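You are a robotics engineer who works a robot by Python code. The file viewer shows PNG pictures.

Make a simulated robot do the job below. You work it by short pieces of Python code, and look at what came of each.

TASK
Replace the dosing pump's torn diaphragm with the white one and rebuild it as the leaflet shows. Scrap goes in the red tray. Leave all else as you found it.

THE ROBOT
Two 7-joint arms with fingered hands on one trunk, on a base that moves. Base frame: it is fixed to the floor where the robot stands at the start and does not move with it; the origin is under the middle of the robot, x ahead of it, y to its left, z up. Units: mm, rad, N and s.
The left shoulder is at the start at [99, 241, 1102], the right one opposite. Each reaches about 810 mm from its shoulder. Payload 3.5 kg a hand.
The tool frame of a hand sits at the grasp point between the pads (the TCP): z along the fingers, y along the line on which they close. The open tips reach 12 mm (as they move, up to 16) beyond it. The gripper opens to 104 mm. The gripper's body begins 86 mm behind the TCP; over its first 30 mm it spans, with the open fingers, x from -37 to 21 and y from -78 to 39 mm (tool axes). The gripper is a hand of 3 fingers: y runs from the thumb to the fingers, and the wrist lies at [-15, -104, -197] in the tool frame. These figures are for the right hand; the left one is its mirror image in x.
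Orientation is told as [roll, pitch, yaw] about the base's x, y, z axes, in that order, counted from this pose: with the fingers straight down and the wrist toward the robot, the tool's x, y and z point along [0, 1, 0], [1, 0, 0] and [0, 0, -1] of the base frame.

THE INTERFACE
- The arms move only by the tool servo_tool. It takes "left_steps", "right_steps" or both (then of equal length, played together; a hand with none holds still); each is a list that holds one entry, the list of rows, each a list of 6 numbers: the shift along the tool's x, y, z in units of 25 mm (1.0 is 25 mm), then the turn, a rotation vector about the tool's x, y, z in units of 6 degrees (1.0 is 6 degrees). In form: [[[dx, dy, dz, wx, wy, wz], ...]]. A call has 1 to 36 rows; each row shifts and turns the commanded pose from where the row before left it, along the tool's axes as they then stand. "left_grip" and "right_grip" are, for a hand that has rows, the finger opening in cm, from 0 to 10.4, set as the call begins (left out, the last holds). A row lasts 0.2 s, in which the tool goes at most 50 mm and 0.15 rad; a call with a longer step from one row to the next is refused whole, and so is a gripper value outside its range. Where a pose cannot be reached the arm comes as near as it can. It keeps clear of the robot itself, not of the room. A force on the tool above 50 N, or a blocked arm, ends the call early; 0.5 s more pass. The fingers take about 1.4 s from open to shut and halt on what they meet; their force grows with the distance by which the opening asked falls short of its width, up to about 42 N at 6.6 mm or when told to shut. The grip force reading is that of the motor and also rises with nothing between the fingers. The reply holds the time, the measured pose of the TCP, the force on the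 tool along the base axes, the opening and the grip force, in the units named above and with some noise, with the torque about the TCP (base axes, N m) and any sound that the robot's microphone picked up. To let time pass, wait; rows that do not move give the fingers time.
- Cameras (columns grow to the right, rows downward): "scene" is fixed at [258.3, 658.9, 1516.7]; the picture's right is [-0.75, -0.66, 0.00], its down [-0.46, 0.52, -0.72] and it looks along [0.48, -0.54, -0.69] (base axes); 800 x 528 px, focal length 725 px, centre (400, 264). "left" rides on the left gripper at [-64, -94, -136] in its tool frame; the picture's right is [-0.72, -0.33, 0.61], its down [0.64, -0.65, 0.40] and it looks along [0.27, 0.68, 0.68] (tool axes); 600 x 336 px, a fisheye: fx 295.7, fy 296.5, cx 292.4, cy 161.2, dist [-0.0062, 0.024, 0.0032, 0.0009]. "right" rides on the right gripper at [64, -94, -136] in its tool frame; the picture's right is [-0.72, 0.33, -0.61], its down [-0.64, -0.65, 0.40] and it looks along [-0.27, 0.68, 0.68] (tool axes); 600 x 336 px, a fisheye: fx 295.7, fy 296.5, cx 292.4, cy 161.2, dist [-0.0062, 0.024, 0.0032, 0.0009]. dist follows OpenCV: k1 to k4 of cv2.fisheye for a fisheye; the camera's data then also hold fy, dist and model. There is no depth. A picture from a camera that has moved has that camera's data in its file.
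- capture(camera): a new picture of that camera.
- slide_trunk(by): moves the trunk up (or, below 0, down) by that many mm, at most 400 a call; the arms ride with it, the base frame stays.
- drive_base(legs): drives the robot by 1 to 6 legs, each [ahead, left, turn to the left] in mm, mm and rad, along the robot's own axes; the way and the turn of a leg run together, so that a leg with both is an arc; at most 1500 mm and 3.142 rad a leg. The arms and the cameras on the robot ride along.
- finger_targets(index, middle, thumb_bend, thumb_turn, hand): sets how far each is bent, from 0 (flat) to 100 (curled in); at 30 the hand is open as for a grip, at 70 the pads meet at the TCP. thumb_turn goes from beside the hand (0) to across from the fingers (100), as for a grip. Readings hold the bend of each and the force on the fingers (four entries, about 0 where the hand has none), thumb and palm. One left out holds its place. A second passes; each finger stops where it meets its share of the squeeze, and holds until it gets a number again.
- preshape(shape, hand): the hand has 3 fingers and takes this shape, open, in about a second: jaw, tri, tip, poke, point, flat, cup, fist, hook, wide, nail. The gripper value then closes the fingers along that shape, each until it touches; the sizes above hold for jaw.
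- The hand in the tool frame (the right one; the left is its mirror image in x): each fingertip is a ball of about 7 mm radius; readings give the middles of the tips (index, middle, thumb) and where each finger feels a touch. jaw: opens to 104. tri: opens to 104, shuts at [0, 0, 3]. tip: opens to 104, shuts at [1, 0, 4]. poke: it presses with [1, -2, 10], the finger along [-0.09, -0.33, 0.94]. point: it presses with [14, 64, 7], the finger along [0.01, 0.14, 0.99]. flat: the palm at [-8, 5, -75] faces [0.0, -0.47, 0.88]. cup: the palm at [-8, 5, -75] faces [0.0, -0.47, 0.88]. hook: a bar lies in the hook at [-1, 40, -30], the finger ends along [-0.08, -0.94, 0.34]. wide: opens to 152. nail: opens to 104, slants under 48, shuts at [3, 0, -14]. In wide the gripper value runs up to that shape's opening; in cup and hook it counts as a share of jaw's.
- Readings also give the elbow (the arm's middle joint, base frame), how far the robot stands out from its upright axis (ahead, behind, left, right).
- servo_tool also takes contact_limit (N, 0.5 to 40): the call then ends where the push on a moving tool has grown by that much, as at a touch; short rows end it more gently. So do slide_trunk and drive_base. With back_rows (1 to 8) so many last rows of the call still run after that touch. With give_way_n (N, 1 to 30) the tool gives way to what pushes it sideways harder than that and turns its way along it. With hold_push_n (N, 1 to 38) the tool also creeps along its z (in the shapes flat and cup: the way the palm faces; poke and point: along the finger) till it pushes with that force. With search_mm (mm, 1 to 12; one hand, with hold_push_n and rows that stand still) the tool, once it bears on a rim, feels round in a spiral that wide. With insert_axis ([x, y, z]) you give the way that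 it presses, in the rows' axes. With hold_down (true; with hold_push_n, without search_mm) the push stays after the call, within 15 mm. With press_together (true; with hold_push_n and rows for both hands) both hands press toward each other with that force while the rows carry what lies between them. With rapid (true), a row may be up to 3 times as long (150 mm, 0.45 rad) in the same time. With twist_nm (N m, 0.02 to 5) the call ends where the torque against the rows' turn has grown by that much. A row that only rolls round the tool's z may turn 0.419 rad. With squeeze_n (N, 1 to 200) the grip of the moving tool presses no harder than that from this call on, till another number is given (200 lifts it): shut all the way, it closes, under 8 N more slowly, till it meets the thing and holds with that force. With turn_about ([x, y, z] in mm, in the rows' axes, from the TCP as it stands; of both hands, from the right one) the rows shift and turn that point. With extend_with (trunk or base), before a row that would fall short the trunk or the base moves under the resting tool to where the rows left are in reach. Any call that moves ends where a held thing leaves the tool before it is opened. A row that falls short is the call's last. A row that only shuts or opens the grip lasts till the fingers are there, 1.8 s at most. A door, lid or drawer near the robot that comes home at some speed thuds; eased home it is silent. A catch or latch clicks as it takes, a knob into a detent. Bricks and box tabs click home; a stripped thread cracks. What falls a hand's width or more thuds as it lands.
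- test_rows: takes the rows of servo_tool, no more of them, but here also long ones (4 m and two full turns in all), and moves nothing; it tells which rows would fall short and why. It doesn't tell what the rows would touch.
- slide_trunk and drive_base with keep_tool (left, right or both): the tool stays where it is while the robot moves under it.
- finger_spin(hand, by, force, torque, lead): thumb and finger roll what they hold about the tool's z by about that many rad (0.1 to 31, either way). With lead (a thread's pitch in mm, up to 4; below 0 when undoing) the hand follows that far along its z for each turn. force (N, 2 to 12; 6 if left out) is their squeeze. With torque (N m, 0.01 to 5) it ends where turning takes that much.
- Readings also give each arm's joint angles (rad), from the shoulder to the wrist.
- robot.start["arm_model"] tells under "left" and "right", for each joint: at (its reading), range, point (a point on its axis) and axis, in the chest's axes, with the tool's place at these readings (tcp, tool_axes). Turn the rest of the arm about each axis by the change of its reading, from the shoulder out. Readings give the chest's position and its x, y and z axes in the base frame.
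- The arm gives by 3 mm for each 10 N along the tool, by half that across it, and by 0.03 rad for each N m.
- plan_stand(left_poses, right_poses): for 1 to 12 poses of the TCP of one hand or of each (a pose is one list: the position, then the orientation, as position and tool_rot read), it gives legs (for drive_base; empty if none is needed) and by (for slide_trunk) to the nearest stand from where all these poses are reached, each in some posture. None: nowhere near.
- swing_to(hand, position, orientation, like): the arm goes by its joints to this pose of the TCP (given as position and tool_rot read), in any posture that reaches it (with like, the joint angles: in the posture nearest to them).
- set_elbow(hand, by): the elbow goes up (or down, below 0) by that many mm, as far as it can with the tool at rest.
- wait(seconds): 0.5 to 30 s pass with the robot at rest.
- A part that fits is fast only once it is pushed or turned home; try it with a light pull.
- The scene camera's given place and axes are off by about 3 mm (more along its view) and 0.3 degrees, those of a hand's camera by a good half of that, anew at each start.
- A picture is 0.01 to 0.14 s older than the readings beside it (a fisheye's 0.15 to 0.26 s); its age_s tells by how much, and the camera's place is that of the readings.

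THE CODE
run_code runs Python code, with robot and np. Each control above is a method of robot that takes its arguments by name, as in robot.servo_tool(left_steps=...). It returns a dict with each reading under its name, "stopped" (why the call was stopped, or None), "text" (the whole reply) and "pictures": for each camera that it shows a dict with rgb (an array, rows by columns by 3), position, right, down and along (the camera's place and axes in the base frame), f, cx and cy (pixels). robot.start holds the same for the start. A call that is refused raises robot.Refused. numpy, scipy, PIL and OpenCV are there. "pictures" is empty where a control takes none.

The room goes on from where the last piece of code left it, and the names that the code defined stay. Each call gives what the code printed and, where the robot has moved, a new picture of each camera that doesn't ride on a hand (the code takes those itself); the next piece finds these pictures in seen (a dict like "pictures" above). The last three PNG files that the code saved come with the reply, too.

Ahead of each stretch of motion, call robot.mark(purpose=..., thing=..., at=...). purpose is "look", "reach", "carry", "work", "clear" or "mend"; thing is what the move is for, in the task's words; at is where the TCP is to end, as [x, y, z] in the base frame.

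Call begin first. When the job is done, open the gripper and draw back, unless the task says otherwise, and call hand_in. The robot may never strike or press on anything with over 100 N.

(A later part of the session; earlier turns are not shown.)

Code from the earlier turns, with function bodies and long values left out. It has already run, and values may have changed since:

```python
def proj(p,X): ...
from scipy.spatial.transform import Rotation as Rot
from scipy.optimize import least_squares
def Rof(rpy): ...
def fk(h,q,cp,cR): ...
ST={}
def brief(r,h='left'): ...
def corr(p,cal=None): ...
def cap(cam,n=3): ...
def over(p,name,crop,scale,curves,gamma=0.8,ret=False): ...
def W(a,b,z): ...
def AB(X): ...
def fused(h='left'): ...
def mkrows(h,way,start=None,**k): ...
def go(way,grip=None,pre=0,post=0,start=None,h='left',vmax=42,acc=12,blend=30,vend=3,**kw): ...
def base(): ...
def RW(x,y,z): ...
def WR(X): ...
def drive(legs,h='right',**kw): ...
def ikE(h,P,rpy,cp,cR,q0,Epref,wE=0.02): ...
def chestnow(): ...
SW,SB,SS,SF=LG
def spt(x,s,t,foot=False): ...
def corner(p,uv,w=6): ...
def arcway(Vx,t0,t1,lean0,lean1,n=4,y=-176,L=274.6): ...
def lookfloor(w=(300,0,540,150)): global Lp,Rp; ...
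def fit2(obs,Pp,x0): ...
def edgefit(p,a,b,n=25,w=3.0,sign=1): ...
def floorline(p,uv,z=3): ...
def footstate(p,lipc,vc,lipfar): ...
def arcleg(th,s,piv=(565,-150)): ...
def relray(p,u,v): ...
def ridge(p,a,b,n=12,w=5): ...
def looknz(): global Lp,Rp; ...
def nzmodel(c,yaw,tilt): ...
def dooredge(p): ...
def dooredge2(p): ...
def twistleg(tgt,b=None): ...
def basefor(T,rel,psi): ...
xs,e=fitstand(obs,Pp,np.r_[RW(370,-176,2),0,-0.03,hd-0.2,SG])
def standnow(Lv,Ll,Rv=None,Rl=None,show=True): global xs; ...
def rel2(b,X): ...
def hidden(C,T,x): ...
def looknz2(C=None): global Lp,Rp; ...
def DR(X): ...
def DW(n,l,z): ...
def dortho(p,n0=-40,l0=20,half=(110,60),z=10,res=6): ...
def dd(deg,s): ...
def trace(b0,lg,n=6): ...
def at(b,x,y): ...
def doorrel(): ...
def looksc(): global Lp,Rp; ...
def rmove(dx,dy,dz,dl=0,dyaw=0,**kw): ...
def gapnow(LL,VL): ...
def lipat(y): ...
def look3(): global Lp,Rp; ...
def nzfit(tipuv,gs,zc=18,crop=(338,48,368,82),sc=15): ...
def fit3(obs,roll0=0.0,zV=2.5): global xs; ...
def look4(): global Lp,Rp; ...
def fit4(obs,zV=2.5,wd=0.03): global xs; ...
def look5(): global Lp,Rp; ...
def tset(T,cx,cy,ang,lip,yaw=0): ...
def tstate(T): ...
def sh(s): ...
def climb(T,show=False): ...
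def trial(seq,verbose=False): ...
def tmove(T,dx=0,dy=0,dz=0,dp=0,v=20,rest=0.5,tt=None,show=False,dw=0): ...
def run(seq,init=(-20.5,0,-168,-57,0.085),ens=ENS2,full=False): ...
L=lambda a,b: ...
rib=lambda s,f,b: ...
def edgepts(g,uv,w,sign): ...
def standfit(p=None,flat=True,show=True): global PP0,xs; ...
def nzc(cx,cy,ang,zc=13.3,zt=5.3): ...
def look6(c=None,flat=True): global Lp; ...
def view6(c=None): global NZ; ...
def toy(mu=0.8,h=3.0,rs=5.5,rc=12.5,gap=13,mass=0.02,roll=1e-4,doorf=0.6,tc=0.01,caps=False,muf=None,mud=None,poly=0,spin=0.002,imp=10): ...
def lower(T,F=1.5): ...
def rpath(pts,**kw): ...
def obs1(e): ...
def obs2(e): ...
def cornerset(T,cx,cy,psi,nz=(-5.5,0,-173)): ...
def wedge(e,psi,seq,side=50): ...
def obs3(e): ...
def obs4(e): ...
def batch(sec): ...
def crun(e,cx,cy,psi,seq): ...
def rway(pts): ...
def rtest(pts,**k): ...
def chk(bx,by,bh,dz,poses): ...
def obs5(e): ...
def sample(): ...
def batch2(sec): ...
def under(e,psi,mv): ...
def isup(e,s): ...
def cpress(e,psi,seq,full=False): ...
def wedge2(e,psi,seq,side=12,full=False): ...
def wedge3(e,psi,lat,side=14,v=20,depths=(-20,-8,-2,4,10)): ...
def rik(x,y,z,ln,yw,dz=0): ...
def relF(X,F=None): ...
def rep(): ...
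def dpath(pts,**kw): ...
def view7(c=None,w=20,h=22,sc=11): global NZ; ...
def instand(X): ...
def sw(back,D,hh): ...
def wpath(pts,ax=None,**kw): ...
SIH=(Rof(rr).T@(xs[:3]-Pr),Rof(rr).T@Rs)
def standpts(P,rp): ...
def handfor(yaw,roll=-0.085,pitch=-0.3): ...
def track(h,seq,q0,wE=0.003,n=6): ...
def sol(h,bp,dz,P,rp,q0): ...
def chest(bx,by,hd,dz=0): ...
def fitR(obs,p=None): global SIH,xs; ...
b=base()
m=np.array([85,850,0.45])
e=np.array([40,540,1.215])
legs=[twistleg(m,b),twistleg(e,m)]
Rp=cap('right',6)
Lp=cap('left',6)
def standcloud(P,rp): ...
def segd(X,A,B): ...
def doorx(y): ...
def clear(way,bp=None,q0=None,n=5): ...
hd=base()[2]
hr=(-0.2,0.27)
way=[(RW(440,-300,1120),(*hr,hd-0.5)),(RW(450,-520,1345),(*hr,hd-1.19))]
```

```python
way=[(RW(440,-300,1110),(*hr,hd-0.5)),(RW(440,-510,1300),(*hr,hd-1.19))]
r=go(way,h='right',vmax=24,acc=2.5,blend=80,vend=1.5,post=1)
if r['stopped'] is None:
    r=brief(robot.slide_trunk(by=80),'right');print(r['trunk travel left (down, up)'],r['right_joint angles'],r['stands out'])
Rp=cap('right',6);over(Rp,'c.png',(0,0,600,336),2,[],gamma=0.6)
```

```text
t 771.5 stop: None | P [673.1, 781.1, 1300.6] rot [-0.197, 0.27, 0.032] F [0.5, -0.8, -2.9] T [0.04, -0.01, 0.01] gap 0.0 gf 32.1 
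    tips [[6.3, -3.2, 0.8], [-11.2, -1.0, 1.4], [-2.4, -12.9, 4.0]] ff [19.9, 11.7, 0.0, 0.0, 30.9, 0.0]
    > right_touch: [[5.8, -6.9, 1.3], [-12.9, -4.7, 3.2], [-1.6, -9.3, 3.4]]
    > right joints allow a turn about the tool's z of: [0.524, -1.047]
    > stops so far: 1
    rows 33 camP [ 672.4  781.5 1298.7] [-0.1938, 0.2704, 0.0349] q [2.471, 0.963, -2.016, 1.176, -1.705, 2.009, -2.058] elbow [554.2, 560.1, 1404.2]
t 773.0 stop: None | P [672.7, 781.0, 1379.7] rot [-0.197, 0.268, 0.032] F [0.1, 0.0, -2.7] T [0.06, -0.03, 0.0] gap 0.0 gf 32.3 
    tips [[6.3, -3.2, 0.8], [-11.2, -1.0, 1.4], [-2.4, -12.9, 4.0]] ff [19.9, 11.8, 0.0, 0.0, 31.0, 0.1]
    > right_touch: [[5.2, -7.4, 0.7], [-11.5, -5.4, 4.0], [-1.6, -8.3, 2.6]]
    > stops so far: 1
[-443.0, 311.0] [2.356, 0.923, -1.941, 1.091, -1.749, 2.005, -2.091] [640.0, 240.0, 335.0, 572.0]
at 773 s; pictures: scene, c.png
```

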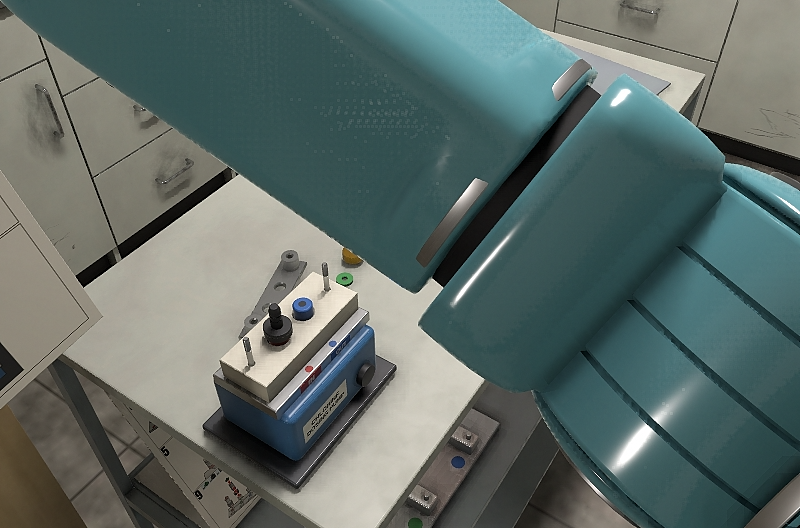

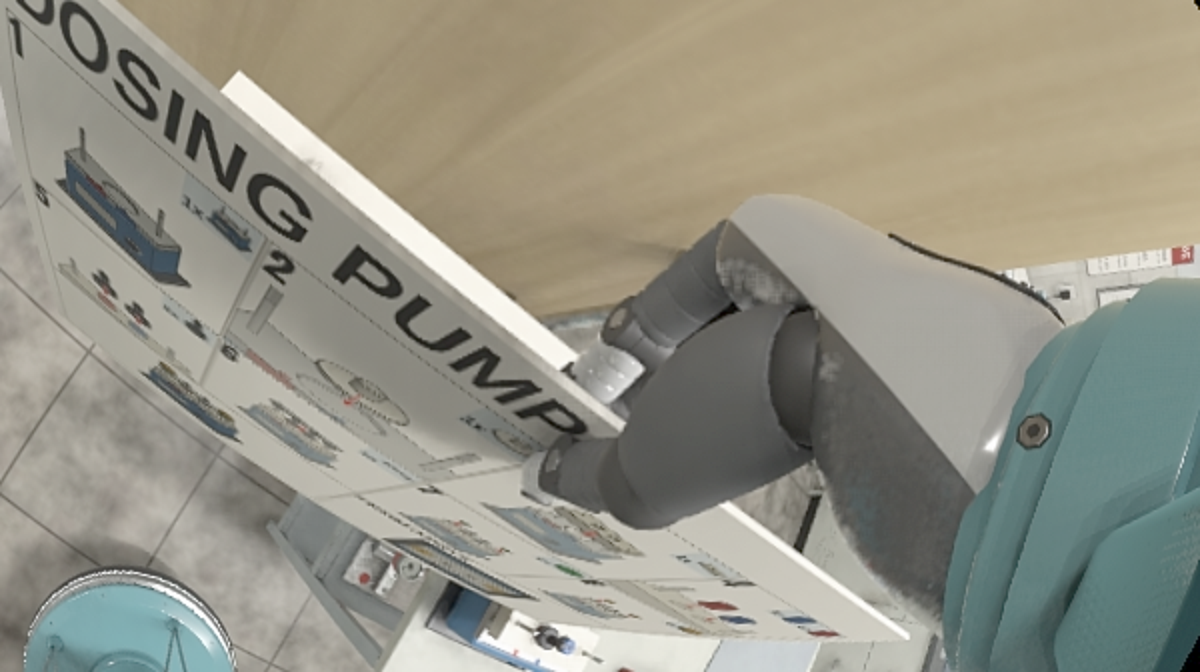

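```python
qa=ST['right_joint angles']
for bp in [(249,60,1.215),(260,20,1.215),(260,20,1.0),(270,-30,1.215)]:
  for dz in (60,160):
    o=[]
    for P,rp in [(W(166,-250,1160),(-0.19,0.27,0.0)),(W(166,-300,1150),(0.3,0.27,0.0)),(W(234,-140,1122),(0,0.27,0.03)),(W(303,-140,1094),(0,0.5,0.05)),(W(280,-140,1200),(0,0.5,0.05))]:
        q,err,mg,E=sol('right',bp,dz,P,rp,[1.9,1.0,-1.7,1.3,-1.7,1.6,-2.1]);o.append('e%.0f m%.2f j%d'%(err,mg.min(),mg.argmin()+1))
    print(bp,dz,AB(np.r_[bp[:2],0])[:2],o)
```

```text
(249, 60, 1.215) 60 (-450.2, -259.7) ['e0 m0.31 j2', 'e0 m0.33 j2', 'e0 m0.07 j6', 'e0 m0.23 j6', 'e0 m0.06 j6']
(249, 60, 1.215) 160 (-450.2, -259.7) ['e0 m0.43 j2', 'e0 m0.37 j2', 'e0 m0.32 j6', 'e0 m0.44 j6', 'e0 m0.24 j6']
(260, 20, 1.215) 60 (-445.1, -300.9) ['e0 m0.31 j2', 'e0 m0.37 j2', 'e0 m0.14 j6', 'e0 m0.26 j6', 'e0 m0.09 j6']
(260, 20, 1.215) 160 (-445.1, -300.9) ['e0 m0.00 j6', 'e0 m0.36 j4', 'e0 m0.36 j6', 'e0 m0.45 j6', 'e0 m0.26 j6']
(260, 20, 1.0) 60 (-445.1, -300.9) ['e0 m0.03 j6', 'e0 m0.10 j6', 'e0 m0.32 j6', 'e6 m0.16 j4', 'e18 m0.13 j6']
(260, 20, 1.0) 160 (-445.1, -300.9) ['e0 m0.20 j6', 'e0 m0.47 j4', 'e0 m0.47 j6', 'e11 m0.16 j4', 'e10 m0.16 j4']
(270, -30, 1.215) 60 (-442.4, -351.8) ['e12 m0.00 j1', 'e0 m0.43 j2', 'e0 m0.21 j6', 'e0 m0.28 j6', 'e8 m0.10 j6']
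(270, -30, 1.215) 160 (-442.4, -351.8) ['e0 m0.05 j6', 'e0 m0.37 j4', 'e0 m0.40 j6', 'e0 m0.38 j4', 'e0 m0.27 j6']
at 773 s; pictures: none, as the robot has not moved
```

```python
b=base();m=np.array([110,130,1.215]);e=np.array([255,35,1.215])
legs=[twistleg(m,b),twistleg(e,m)];print(legs)
r=drive(legs,contact_limit=15)
Rp=cap('right',6);over(Rp,'c.png',(0,0,600,336),2,[],gamma=0.6);Sp=cap('scene',4);print('door',dooredge2(Sp)[[1,2,3,4,6,7]]);print(AB(fused('right')[0]))
```

```text
[[np.float64(-365.03231502542707), np.float64(-206.7840443392859), np.float64(-0.0029999999999998916)], [np.float64(-38.54123806709885), np.float64(-169.01057058141424), 0]]
t 785.5 stop: None | P [888.4, 269.6, 1381.6] rot [-0.197, 0.27, 0.029] F [0.3, 0.1, -2.8] T [0.07, 0.01, 0.02] gap 0.0 gf 32.4 
    tips [[6.3, -3.2, 0.8], [-11.2, -1.0, 1.4], [-2.4, -12.9, 4.0]] ff [19.8, 11.8, 0.1, 0.0, 31.1, 0.0]
    > right_touch: [[4.9, -6.5, 1.2], [-12.6, -4.6, 3.7], [-0.8, -8.9, 2.8]]
    > stops so far: 1
    base [255.0, 33.9, 1.216] stands out [640.0, 240.0, 335.0, 573.0]
door [ 4.3 17.3 30.3 43.3 69.3 82.4]
(213.2, -144.1, 1380.7)
at 785 s; pictures: scene, c.png
```

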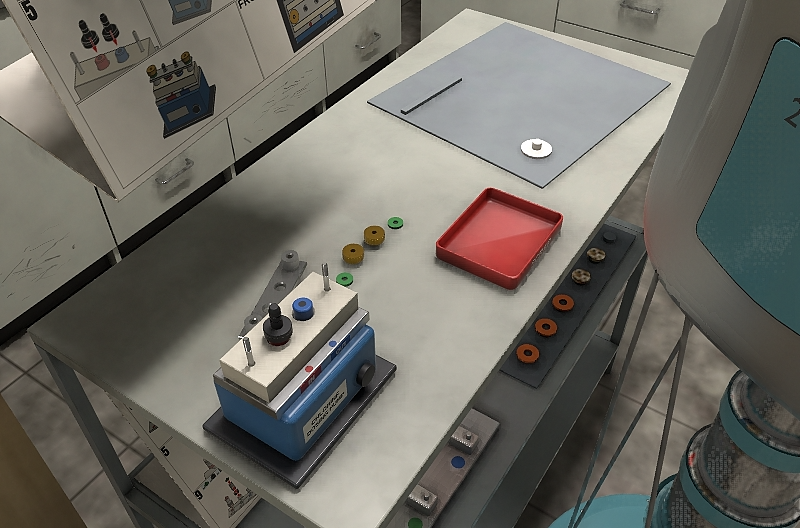

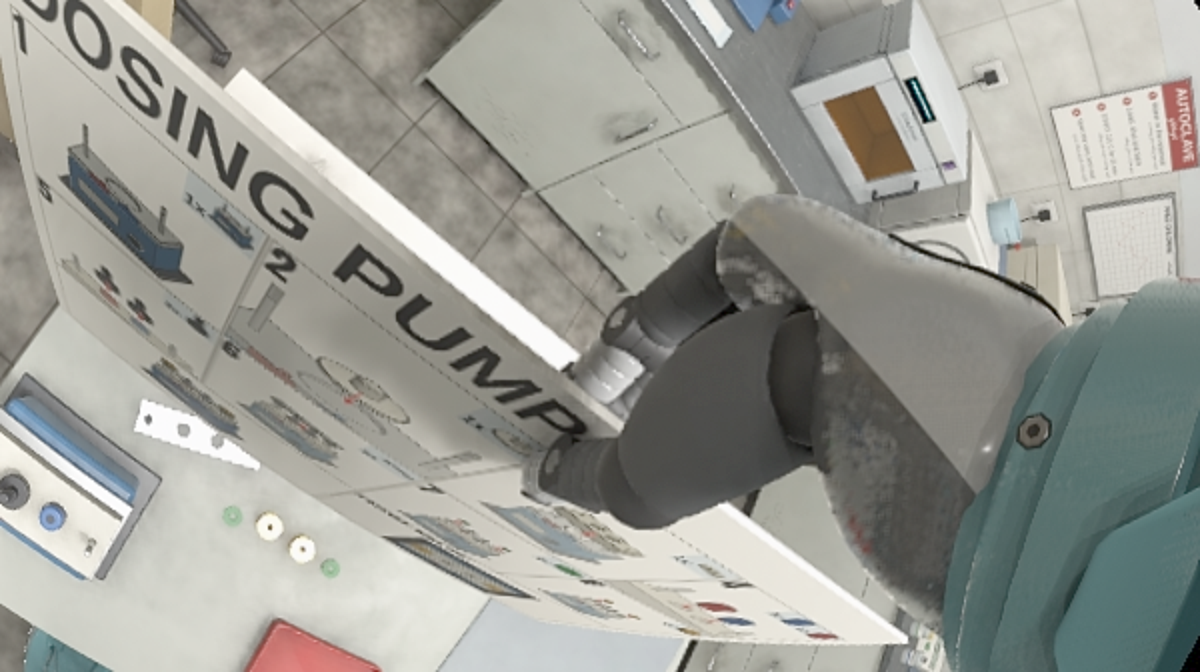

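```python
KS={'VL':(SW/2,0,False),'LL':(SW/2,SF,True),'LR':(-SW/2,SF,True),'TL':(SW/2,SB,False),'VR':(-SW/2,0,False),'TR':(-SW/2,SB,False)}
def fitS(obs):
    global xs,SIH
    Pr,rr=fused('right');tt=np.array(ST['right_fingertips']);R_=Rof(rr);Pp=Pr+R_@((tt[:2].mean(0)+tt[2])/2)
    x0=np.r_[Pr+R_@SIH[0],Rot.from_matrix(R_@SIH[1]).as_euler('xyz'),-4,265]
    def f(x):
        e=[]
        for p,k,uv in obs:
            if k=='V':
                L_=proj(corr(p),np.array([spt(x,s,0) for s in np.linspace(-209,209,80)]));i=np.argmin(np.linalg.norm(L_[:-1]-uv,axis=1));d=L_[i+1]-L_[i];d/=np.linalg.norm(d);e.append(d[0]*(uv[1]-L_[i,1])-d[1]*(uv[0]-L_[i,0]))
            else: e+=list(proj(corr(p),spt(x,*KS[k]))[0]-uv)
        return np.r_[e,0.5*(spt(x,x[6],x[7])-Pp),0.05*(x[6]+4),0.05*(x[7]-265)]
    s=least_squares(f,x0);xs=s.x;SIH=(R_.T@(xs[:3]-Pr),R_.T@Rot.from_euler('xyz',xs[3:6]).as_matrix())
    print('roll %.3f pitch %.3f yaw %.3f (hand %s) pinch s %.1f t %.1f'%(*xs[3:6],rr.round(3),*xs[6:]),'res',s.fun.round(1)[:-5]);print({k:AB(spt(xs,*KS[k])) for k in ('VL','VR','LL','LR')},'TCP',AB(Pr))
fitS([(Rp,'LL',(121.5,34.3)),(Rp,'VL',(30,154)),(Rp,'TR',(453.5,320)),(Sp,'VL',(118,200)),(Sp,'V',(372,17))])
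```

```text
roll -0.059 pitch -0.264 yaw 0.150 (hand [-0.2   0.27  0.03]) pinch s 2.1 t 266.4 res [ 0.3  3.5 -1.8 -0.2 -3.6  1.  -0.8 -1.1 -4.4]
{'VL': (145.9, 46.3, 1110.0), 'VR': (142.0, -371.0, 1133.9), 'LL': (329.2, 47.4, 1159.5), 'LR': (325.3, -369.9, 1183.3)} TCP (213.2, -144.1, 1380.7)
at 785 s; pictures: none, as the robot has not moved
```

```python
robot.mark(purpose='carry',thing='fallen nozzle (in the leaflet stand)',at=[float(x) for x in W(170,-280,1168)])
r=brief(robot.slide_trunk(by=-90),'right')
Pr,rr=fused('right')
r=go([(W(172,-280,1215),tuple(rr)),(W(170,-282,1168),tuple(rr))],h='right',vmax=18,acc=2.5,blend=40,vend=1.5,post=1)
Rp=cap('right',6);over(Rp,'c.png',(0,0,600,336),2,[],gamma=0.8);Sp=cap('scene',4);over(Sp,'b.png',(100,0,600,330),2.4,[],gamma=0.8)
```

```text
t 787.2 stop: None | P [887.6, 269.1, 1292.4] rot [-0.195, 0.267, 0.029] F [0.1, -0.4, -3.3] T [0.0, -0.02, -0.02] gap 0.0 gf 32.0 
    tips [[6.3, -3.2, 0.8], [-11.2, -1.0, 1.4], [-2.4, -12.9, 4.0]] ff [19.8, 11.8, 0.1, 0.0, 31.0, 0.0]
    > right_touch: [[5.2, -8.0, 0.9], [-12.0, -5.2, 3.3], [-1.0, -8.7, 3.4]]
    > stops so far: 1
Traceback (most recent call last):
  File "code254", line 4, in <module>
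    r=go([(W(172,-280,1215),tuple(rr)),(W(170,-282,1168),tuple(rr))],h='right',vmax=18,acc=2.5,blend=40,vend=1.5,post=1)
  File "code69", line 16, in go
    assert t.startswith('every row'),'nothing moved: '+t
           ~~~~~~~~~~~~^^^^^^^^^^^^^
AssertionError: nothing moved: right hand would fall short: row 9, 10, 11, 12, 13 (row 9: joint 1, 6 at its end (1 is at the shoulder); short by 3.0 mm and 0.0 rad; another posture of the arm reaches the last pose; with extend_with the robot looks for a place from which the rows are in reach)
at 787 s; pictures: scene
```

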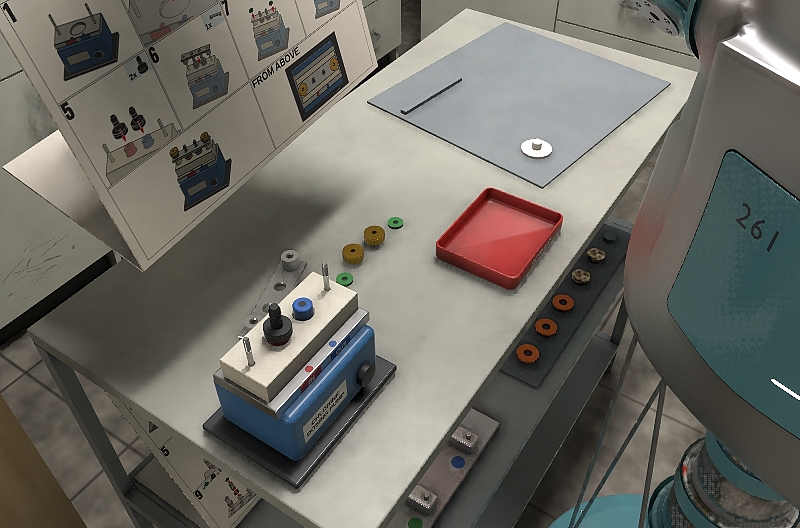

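```python
print(ST['right_joint angles'],WR(ST['right_elbow']),ST['trunk travel left (down, up)'])
Sp=cap('scene',4);Rp=cap('right',4)
fitS([(Sp,'VL',(142.5,272)),(Sp,'LL',(2,167)),(Sp,'VR',(380,68.5))])
def tst(way,h='right',**k):
    rows=mkrows(h,way,**dict(dict(vmax=18,acc=2.5,blend=40,vend=1.5),**k));print(len(rows),robot.test_rows(**{h+'_steps':[rows]})['text'].split('\n')[0][:200])
for a,b_,ro,ln,yw in [(170,-282,-0.12,0.27,0.03),(190,-282,-0.12,0.27,0.03),(185,-270,-0.12,0.33,0.03),(185,-270,-0.12,0.33,0.13),(185,-250,-0.12,0.33,-0.05)]:
    print(a,b_,ro,ln,yw,end=' ');tst([(W(a,b_,1168),(ro,ln,yw)),(W(a,b_,1158),(0.35,ln,yw))])
```

```text
[2.489, 0.969, -2.025, 1.185, -1.702, 2.011, -2.054] [ 191.9 -476.2 1391.5] [-353.0, 401.0]
roll -0.065 pitch -0.299 yaw 0.168 (hand [-0.2   0.27  0.03]) pinch s -2.1 t 264.5 res [-0.9 -1.1  0.9  1.  -0.7  0.1]
{'VL': (145.5, 47.8, 1020.6), 'VR': (147.7, -369.4, 1046.6), 'LL': (326.9, 52.3, 1076.5), 'LR': (329.1, -365.0, 1102.4)} TCP (211.4, -144.6, 1291.5)
170 -282 -0.12 0.27 0.03 27 right hand would fall short: row 11, 12, 13, 14, 15 (row 11: joint 1, 6 at its end (1 is at the shoulder); short by 14.0 mm and 0.0 rad; another posture of the arm reaches the last pose; with extend_w
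190 -282 -0.12 0.27 0.03 27 right hand would fall short: row 12, 13, 14, 15 (row 12: joint 1, 6 at its end (1 is at the shoulder); short by 18.0 mm and 0.0 rad; another posture of the arm reaches the last pose; with extend_with 
185 -270 -0.12 0.33 0.03 26 right hand would fall short: row 12, 13, 14 (row 12: joint 1, 6 at its end (1 is at the shoulder); short by 14.0 mm and 0.0 rad; another posture of the arm reaches the last pose; with extend_with the 
185 -270 -0.12 0.33 0.13 26 right hand would fall short: row 12, 13, 14 (row 12: joint 1, 6 at its end (1 is at the shoulder); short by 8.0 mm and 0.0 rad; another posture of the arm reaches the last pose; with extend_with the r
185 -250 -0.12 0.33 -0.05 26 right hand would fall short: row 14 (row 14: joint 1, 6 at its end (1 is at the shoulder); short by 6.0 mm and 0.052 rad; another posture of the arm reaches the last pose; with extend_with the robot l
at 787 s; pictures: scene
```

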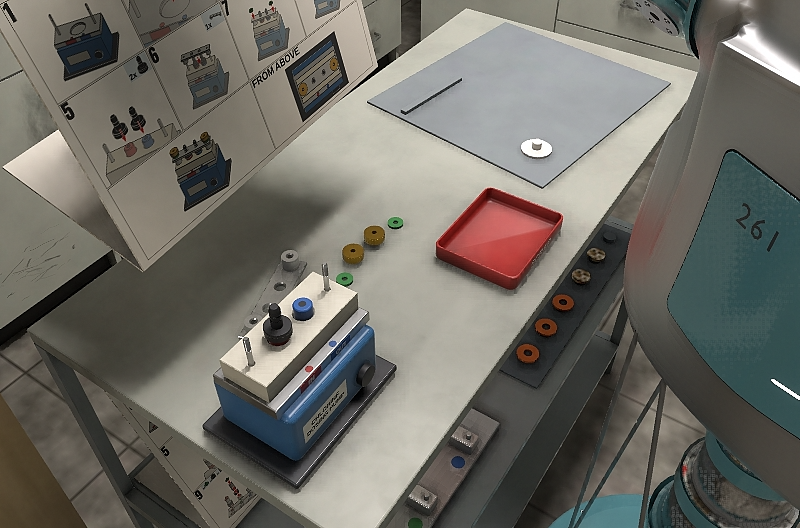

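```python
for a,b_,ro,ln,yw in [(170,-282,-0.2,0.27,0.03),(170,-282,-0.12,0.27,0.1),(185,-270,-0.12,0.27,0.13),(185,-250,-0.12,0.27,0.13)]:
    print(a,b_,ro,ln,yw,end=' ');tst([(W(205,-150,1190),(-0.2,0.27,0.03)),(W(a,b_,1168),(ro,ln,yw)),(W(a,b_,1158),(0.35,ln,yw))])
cp,cR=chestnow()
for P,rp in [(W(170,-282,1168),(-0.2,0.27,0.03)),(W(170,-282,1158),(0.35,0.27,0.03))]:
    for Ez in (1150,1250,1350):
        q,err,mg,E=ikE('right',P,rp,cp,cR,ST['right_joint angles'],RW(50,-520,Ez),0.02);print(q.round(2),round(err,1),WR(E))
```

```text
170 -282 -0.2 0.27 0.03 31 right hand would fall short: row 15, 16, 17, 18 (row 15: joint 1, 6 at its end (1 is at the shoulder); short by 11.0 mm and 0.0 rad; another posture of the arm reaches the last pose; with extend_with 
170 -282 -0.12 0.27 0.1 30 right hand would fall short: row 15, 16, 17, 18 (row 15: joint 1, 6 at its end (1 is at the shoulder); short by 8.0 mm and 0.0 rad; another posture of the arm reaches the last pose; with extend_with t
185 -270 -0.12 0.27 0.13 29 every row is in reach
185 -250 -0.12 0.27 0.13 28 every row is in reach
[ 1.06  1.69 -0.59  1.95 -1.79  2.01 -1.88] 0.1 [  47.2 -543.8 1290. ]
[ 1.06  1.69 -0.59  1.95 -1.79  2.01 -1.88] 0.0 [  47.2 -543.8 1290.1]
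[ 0.59  1.91 -0.32  1.95 -1.63  1.76 -1.85] 0.0 [  29.8 -530.2 1351.8]
[ 2.82  2.04 -1.94  2.12 -1.96  2.01 -1.85] 0.0 [  15.1 -524.  1153.2]
[ 2.3   1.99 -1.61  2.12 -1.82  1.78 -1.77] 0.1 [ -26.3 -529.7 1200.9]
[ 1.2   2.15 -0.97  2.12 -1.54  1.22 -1.71] 0.1 [ -74.4 -507.  1338.4]
at 787 s; pictures: scene
```

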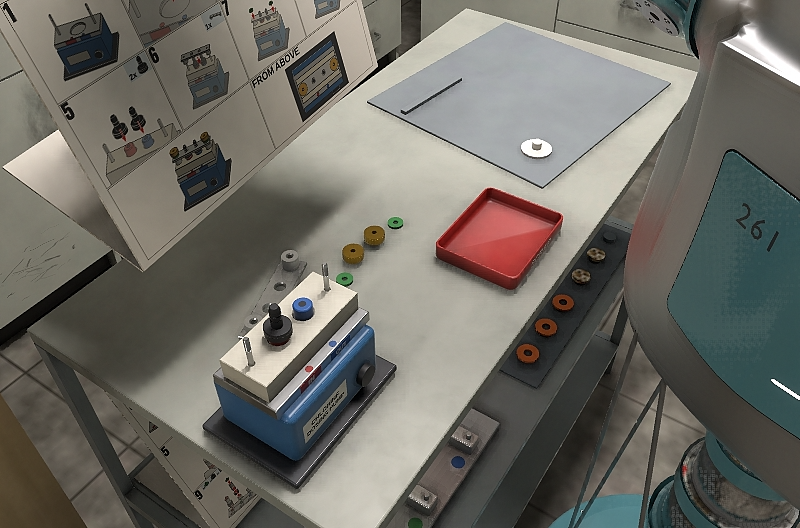

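```python
for ro,ln,yw,b_ in [(-0.19,0.29,0.10,-262),(-0.17,0.29,0.12,-262),(-0.15,0.3,0.13,-255)]:
    way=[(W(203,-155,1192),(-0.2,0.27,0.04)),(W(183,b_,1168),(ro,ln,yw))]
    rows=mkrows('right',way+[(W(183,b_,1155),(0.35,ln,yw))],vmax=18,acc=2.5,blend=40,vend=1.5);t=robot.test_rows(right_steps=[rows])['text'];print(ro,t[:60])
    if t.startswith('every'):
        r=go(way,h='right',vmax=18,acc=2.5,blend=40,vend=1.5,post=1);break
Rp=cap('right',6);over(Rp,'c.png',(0,0,600,336),2,[],gamma=0.8);Sp=cap('scene',4);over(Sp,'b.png',(100,0,600,400),2.4,[],gamma=0.8)
```

```text
-0.19 right hand would fall short: row 16, 17 (row 16: joint 1, 6 
-0.17 right hand would fall short: row 16 (row 16: joint 1, 6 at i
-0.15 every row is in reach
right fingertips at the last pose, as 
Traceback (most recent call last):
  File "code257", line 5, in <module>
    r=go(way,h='right',vmax=18,acc=2.5,blend=40,vend=1.5,post=1);break
  File "code69", line 16, in go
    assert t.startswith('every row'),'nothing moved: '+t
           ~~~~~~~~~~~~^^^^^^^^^^^^^
AssertionError: nothing moved: right hand would fall short: row 18 (row 18: joint 1, 6 at its end (1 is at the shoulder); short by 3.0 mm and 0.0 rad; another posture of the arm reaches the last pose; with extend_with the robot looks for a place from which the rows are in reach)
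at 787 s; pictures: scene
```

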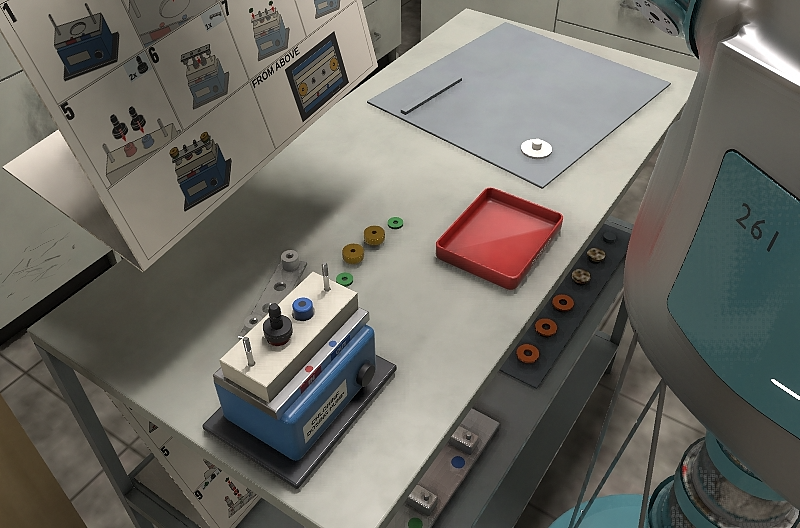

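```python
way=[(W(200,-160,1192),(-0.2,0.27,0.04)),(W(180,-232,1168),(-0.18,0.28,0.06))]
tst(way+[(W(180,-280,1153),(0.35,0.28,0.06))])
r=go(way,h='right',vmax=18,acc=2.5,blend=40,vend=1.5,post=1)
Rp=cap('right',6);over(Rp,'c.png',(0,0,600,336),2,[],gamma=0.8);Sp=cap('scene',4);over(Sp,'b.png',(100,0,600,400),2.4,[],gamma=0.8)
```

```text
28 every row is in reach
t 791.2 stop: None | P [869.9, 178.9, 1166.5] rot [-0.179, 0.28, 0.06] F [-1.0, -0.2, -2.6] T [0.08, -0.01, -0.04] gap 0.0 gf 31.8 
    tips [[6.3, -3.2, 0.8], [-11.2, -1.0, 1.4], [-2.4, -12.9, 4.0]] ff [20.0, 11.4, 0.1, 0.0, 30.9, 0.1]
    > right_touch: [[5.0, -6.7, 0.5], [-12.9, -4.7, 2.8], [-1.0, -8.8, 3.7]]
    > right joints allow a turn about the tool's z of: [0.0, -1.047]
    > stops so far: 1
    rows 18 camP [ 867.7  179.3 1167. ] [-0.1789, 0.2802, 0.0617] q [2.468, 1.487, -2.002, 1.831, -1.829, 2.011, -1.876] elbow [794.9, -67.0, 1285.4]
at 791 s; pictures: scene, c.png, b.png
```

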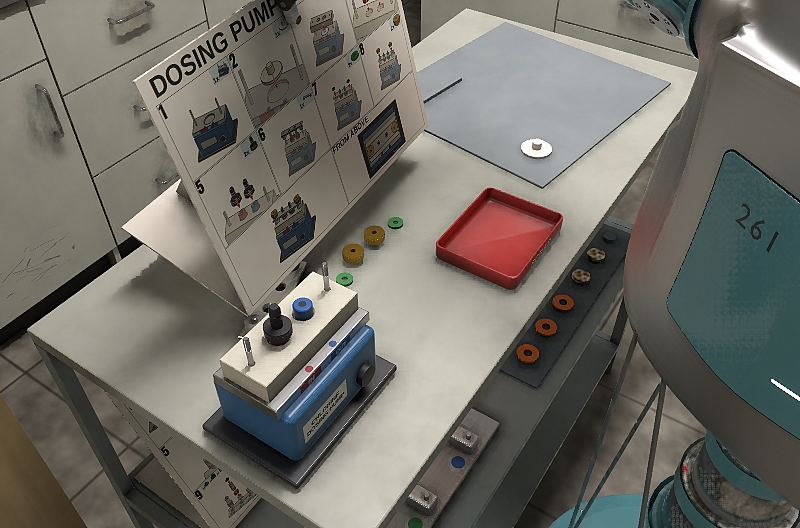

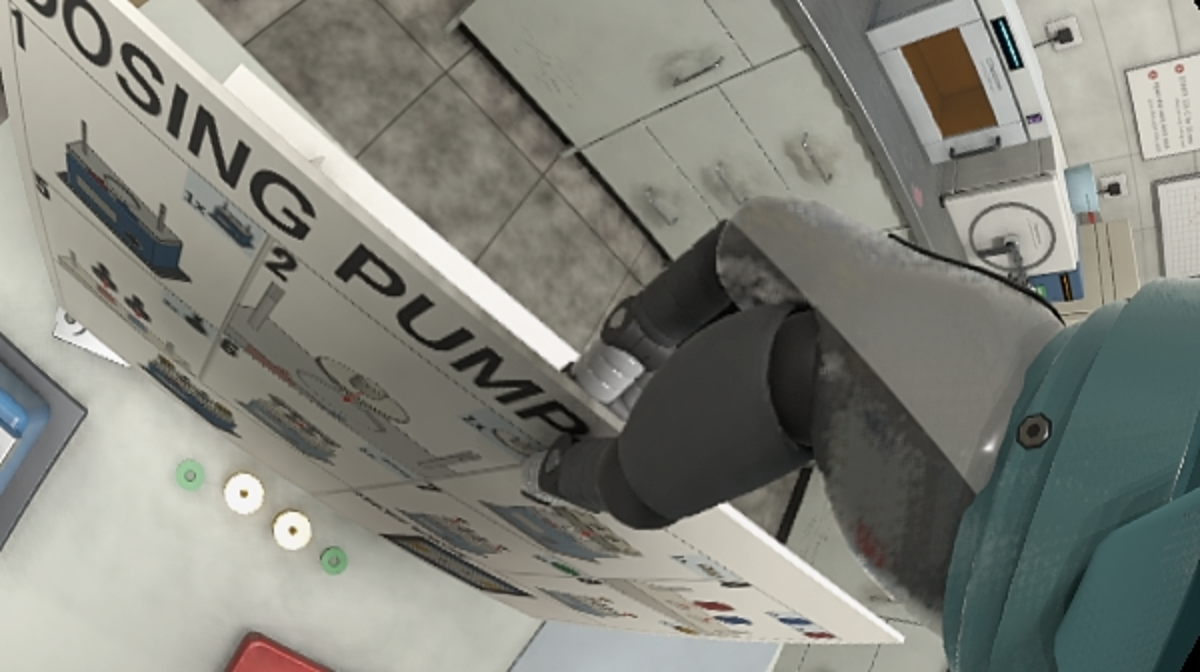

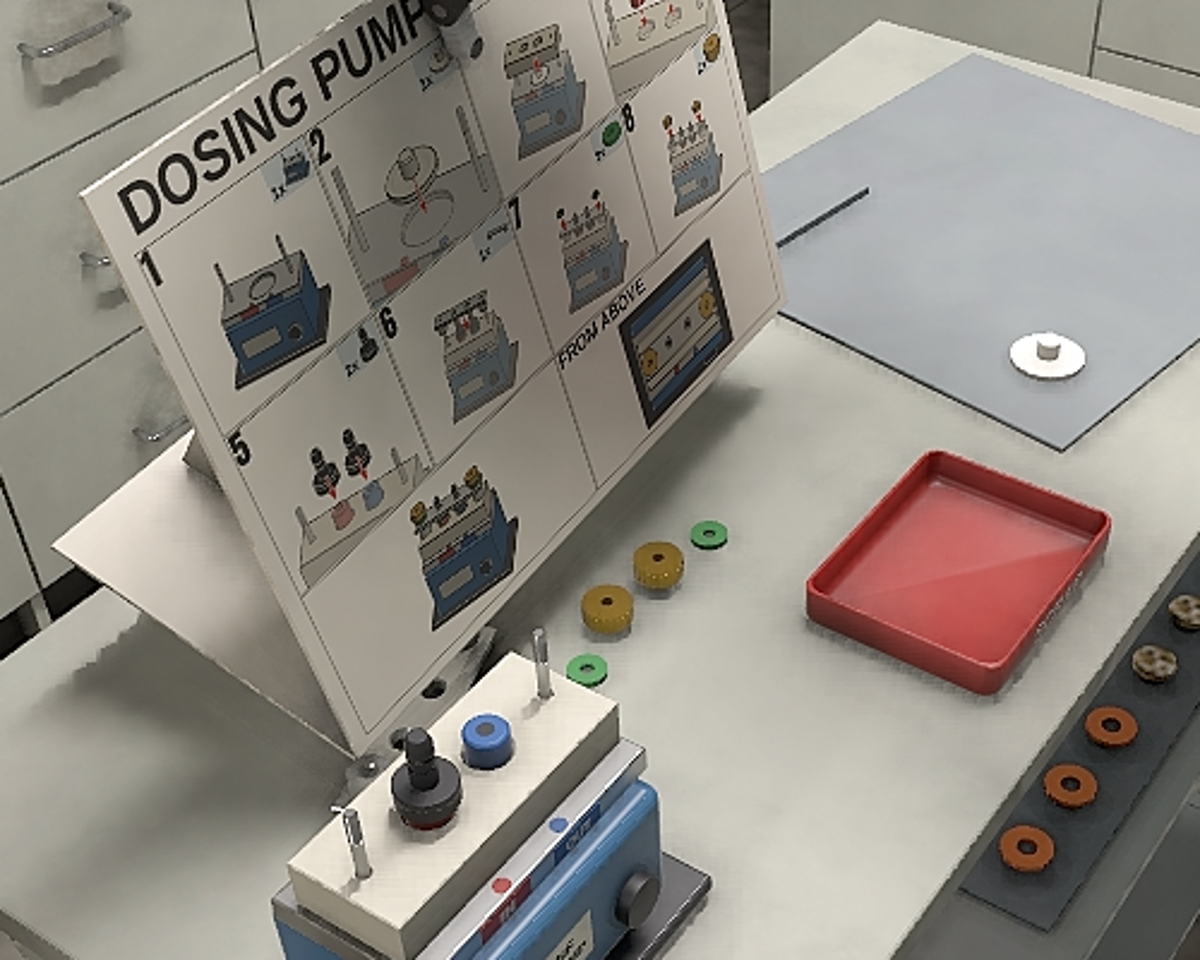

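```python
px=lambda u,v:(100+u/2.4-0.3,v/2.4-0.3)
fitS([(Sp,'VL',px(356,756)),(Sp,'LL',px(52,546)),(Sp,'VR',px(788,301)),(Sp,'TL',px(84,196))])
```

```text
roll -0.062 pitch -0.311 yaw 0.199 (hand [-0.18  0.28  0.06]) pinch s -0.4 t 267.0 res [ 0.1  0.2  1.  -0.4 -0.9  0.3 -0.5 -0. ]
{'VL': (112.4, -41.5, 893.3), 'VR': (127.3, -458.6, 917.9), 'LL': (292.9, -31.6, 951.4), 'LR': (307.7, -448.7, 975.9)} TCP (180.3, -230.9, 1166.8)
at 791 s; pictures: none, as the robot has not moved
```

```python
robot.mark(purpose='carry',thing='fallen nozzle',at=[float(x) for x in W(180,-262,1151)])
r=go([(W(180,-245,1162),(-0.09,0.28,0.06)),(W(180,-262,1151),(0.04,0.28,0.06))],h='right',vmax=9,acc=2.5,blend=8,vend=2,post=6,contact_limit=4)
Sp=cap('scene',4);over(Sp,'b.png',(100,0,600,400),2.4,[],gamma=0.8)
```

```text
t 794.8 stop: None | P [873.0, 148.4, 1150.4] rot [0.043, 0.278, 0.062] F [-1.1, 0.2, -2.9] T [-0.06, -0.02, 0.01] gap 0.0 gf 32.0 
    tips [[6.3, -3.2, 0.8], [-11.2, -1.0, 1.4], [-2.4, -12.9, 4.0]] ff [19.6, 11.4, 0.1, 0.0, 30.6, 0.0]
    > left_mean force: [0.2, -0.34, -0.19]
    > right_mean force: [-0.05, -0.02, -2.9]
    > right_touch: [[4.8, -7.1, 1.4], [-11.7, -5.2, 3.0], [-1.2, -8.0, 2.3]]
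    > right joints allow a turn about the tool's z of: [0.175, -1.047]
    > stops so far: 1
    rows 11 camP [ 872.4  148.8 1149.1] [0.0435, 0.2814, 0.0631] q [2.51, 1.751, -1.913, 1.974, -1.887, 1.962, -1.873] elbow [778.3, -115.8, 1232.2]
at 795 s; pictures: scene, b.png
```

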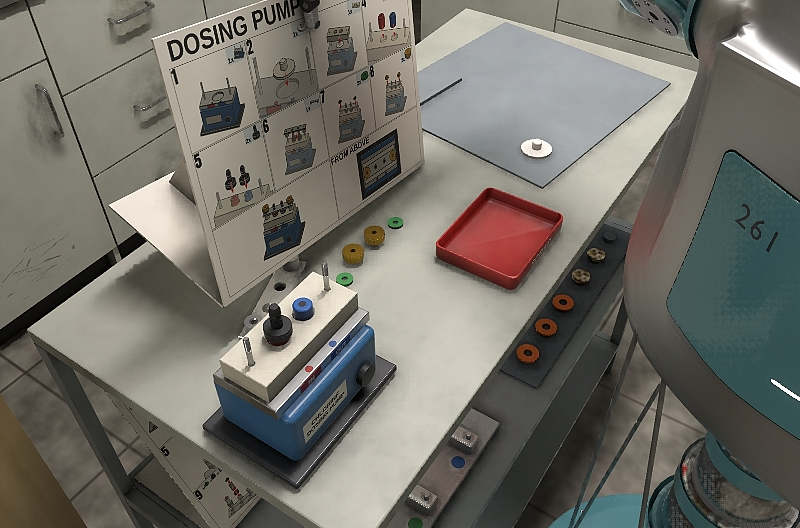

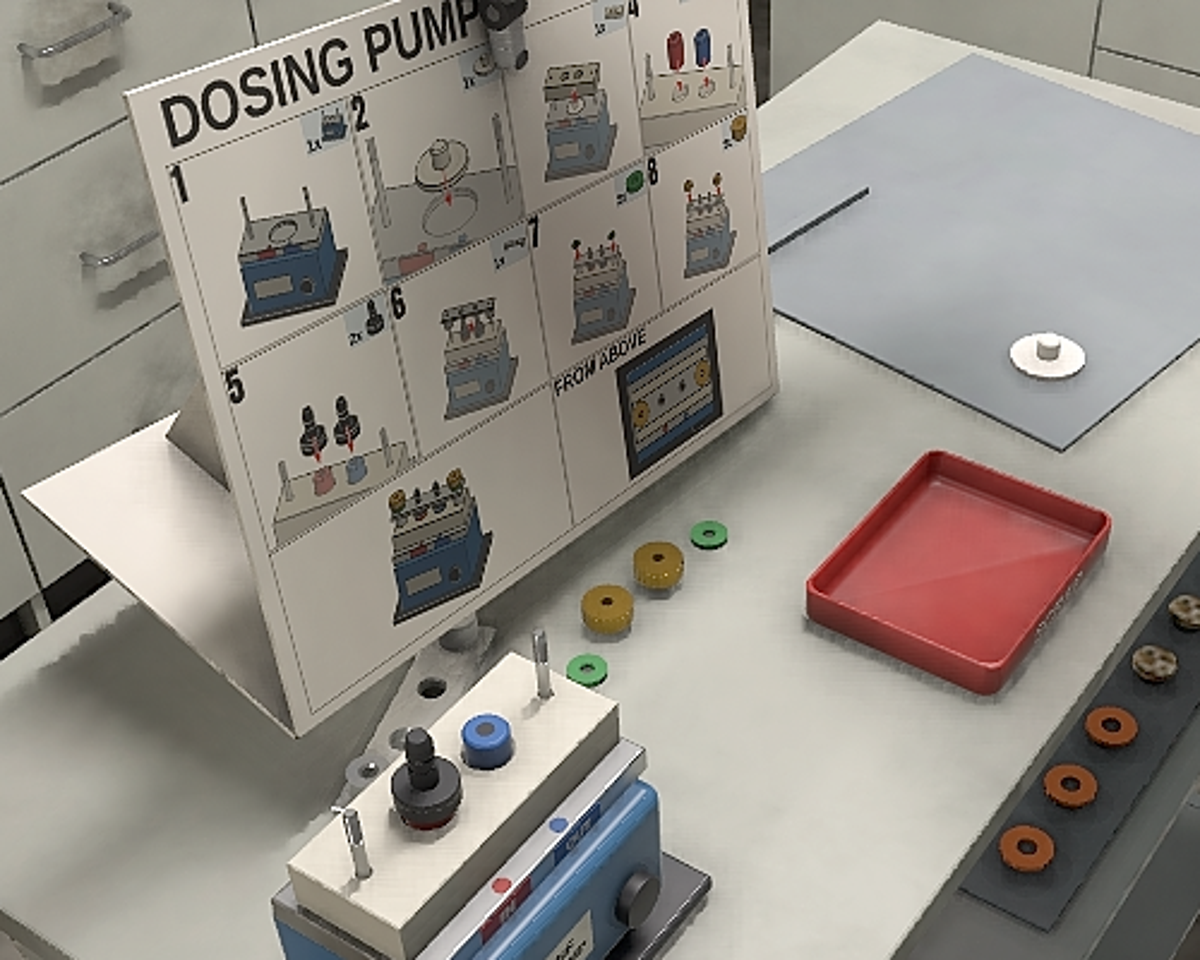

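```python
fitS([(Sp,'VL',px(297,738)),(Sp,'LL',px(22,492)),(Sp,'VR',px(779,393)),(Sp,'TL',px(128,94))])
Rp=cap('right',6);over(Rp,'c.png',(0,0,600,336),2,[],gamma=0.8)
```

```text
roll 0.131 pitch -0.327 yaw 0.081 (hand [0.04 0.28 0.06]) pinch s -0.0 t 265.9 res [-0.1 -0.9  0.7  0.4 -0.7  0.3 -0.4  0.1]
{'VL': (128.1, -22.6, 915.8), 'VR': (119.5, -437.3, 863.9), 'LL': (307.5, -33.9, 976.8), 'LR': (298.9, -448.7, 924.9)} TCP (179.7, -261.7, 1149.7)
at 795 s; pictures: c.png
```

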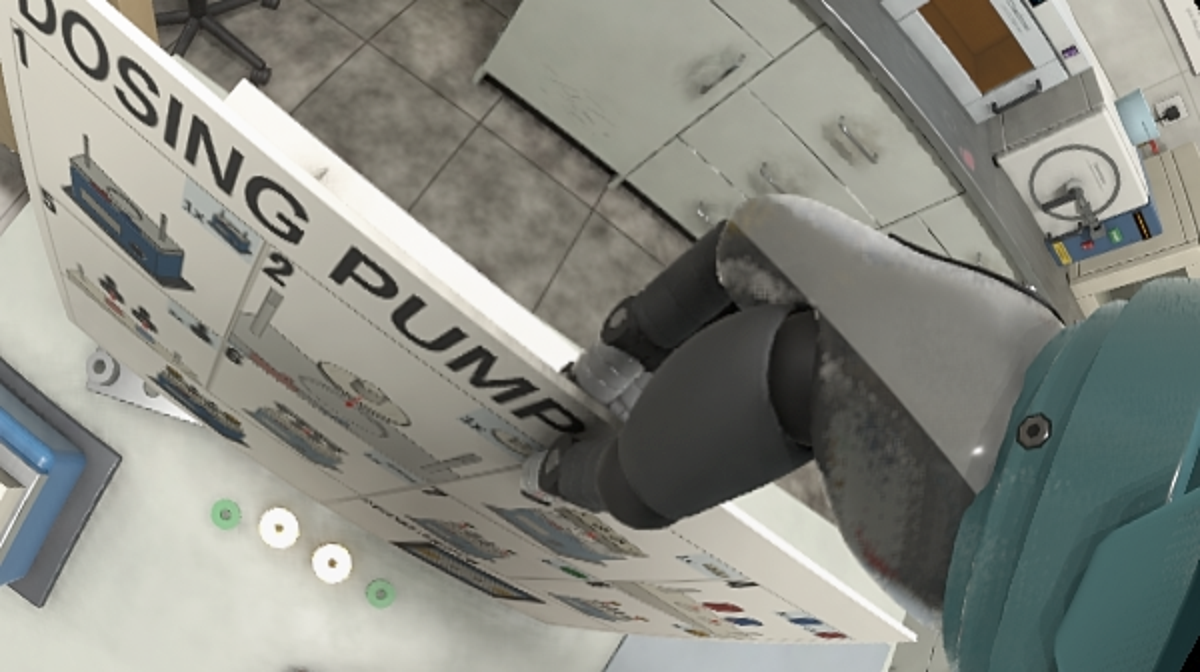

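```python
r=go([(W(180,-298,1167),(0.28,0.28,0.13))],h='right',vmax=8,acc=3,vend=2,post=8,contact_limit=5)
Sp=cap('scene',4);over(Sp,'b.png',(100,0,600,400),2.4,[],gamma=0.8)
```

```text
t 799.0 stop: None | P [879.0, 113.8, 1169.2] rot [0.272, 0.283, 0.126] F [-0.5, -0.3, -2.5] T [-0.15, -0.01, -0.04] gap 0.0 gf 32.5 
    tips [[4.8, -2.7, 0.7], [-11.2, -2.2, 0.4], [-2.4, -12.9, 4.0]] ff [20.3, 11.9, 0.0, 0.0, 31.6, 0.0]
    > left_mean force: [-0.1, 0.1, -0.08]
    > right_mean force: [0.14, -0.06, -2.88]
    > right_touch: [[4.5, -7.0, 1.2], [-11.6, -6.2, 2.8], [-2.0, -8.6, 3.3]]
    > right joints allow a turn about the tool's z of: [0.524, -0.873]
    > stops so far: 1
    rows 12 camP [ 877.9  112.9 1167.2] [0.2734, 0.2814, 0.1275] q [2.203, 1.948, -1.501, 1.998, -1.765, 1.805, -1.972] elbow [744.7, -170.5, 1213.7]
at 799 s; pictures: scene, b.png
```

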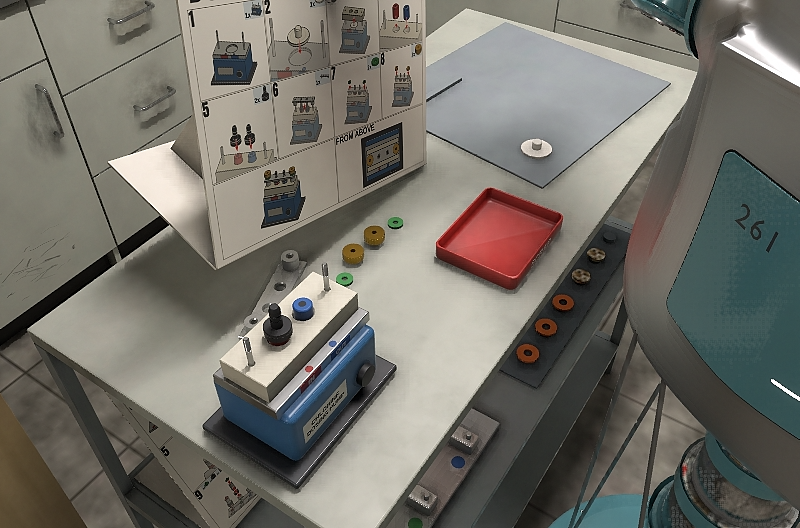

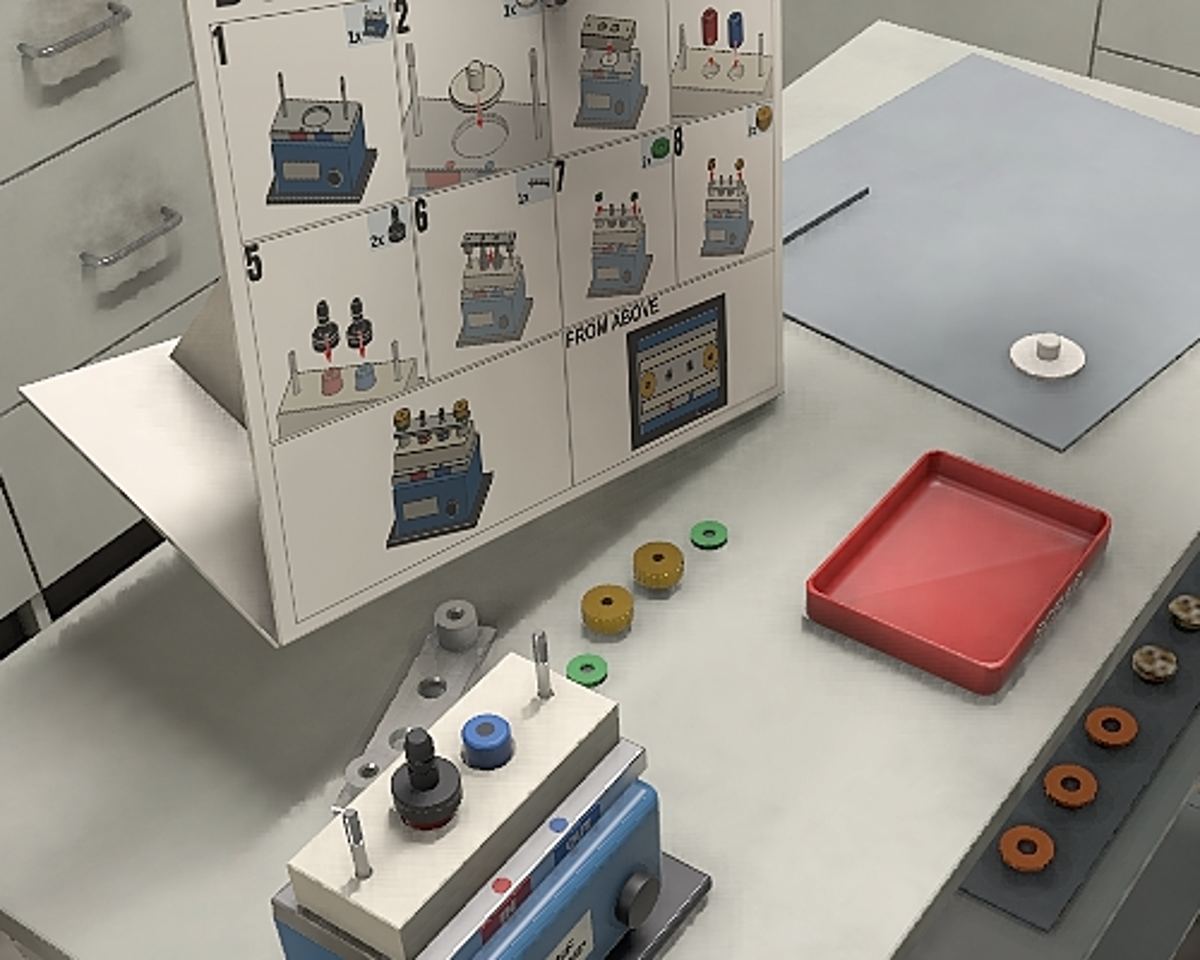

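```python
fitS([(Sp,'VL',px(279,647)),(Sp,'LL',px(18,387)),(Sp,'VR',px(785,392))])
robot.mark(purpose='carry',thing='leaflet stand',at=[float(x) for x in W(300,-140,1096)])
r=go([(W(222,-205,1172),(0.275,0.28,0.13))],h='right',vmax=16,acc=8,vend=2,post=3,contact_limit=6)
Sp=cap('scene',4);over(Sp,'b.png',(100,0,600,400),2.4,[],gamma=0.8)
```

```text
roll 0.246 pitch -0.316 yaw 0.012 (hand [0.27 0.28 0.13]) pinch s -1.9 t 264.2 res [-0.6 -1.   0.7  1.  -0.6 -0.1]
{'VL': (137.0, -31.6, 963.9), 'VR': (115.0, -437.7, 867.0), 'LL': (315.9, -55.4, 1022.9), 'LR': (293.9, -461.5, 925.9)} TCP (180.4, -297.3, 1168.2)
t 803.8 stop: None | P [907.7, 209.2, 1172.3] rot [0.272, 0.283, 0.126] F [0.4, -0.6, -3.0] T [-0.12, -0.01, -0.02] gap 0.0 gf 31.6 
    tips [[4.8, -2.7, 0.7], [-11.2, -2.2, 0.4], [-2.4, -12.9, 4.0]] ff [20.3, 11.5, 0.0, 0.0, 31.2, 0.0]
    > left_mean force: [0.04, 0.08, 0.2]
    > right_mean force: [0.0, 0.24, -3.17]
    > right_touch: [[4.9, -7.5, 1.3], [-11.9, -5.8, 3.4], [-1.7, -8.3, 2.8]]
    > right joints allow a turn about the tool's z of: [1.396, -0.873]
    > stops so far: 1
    rows 9 camP [ 906.2  208.8 1171.1] [0.2726, 0.2818, 0.1274] q [2.093, 1.653, -1.56, 1.777, -1.787, 1.662, -1.868] elbow [782.8, -104.1, 1257.7]
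at 804 s; pictures: scene, b.png
```

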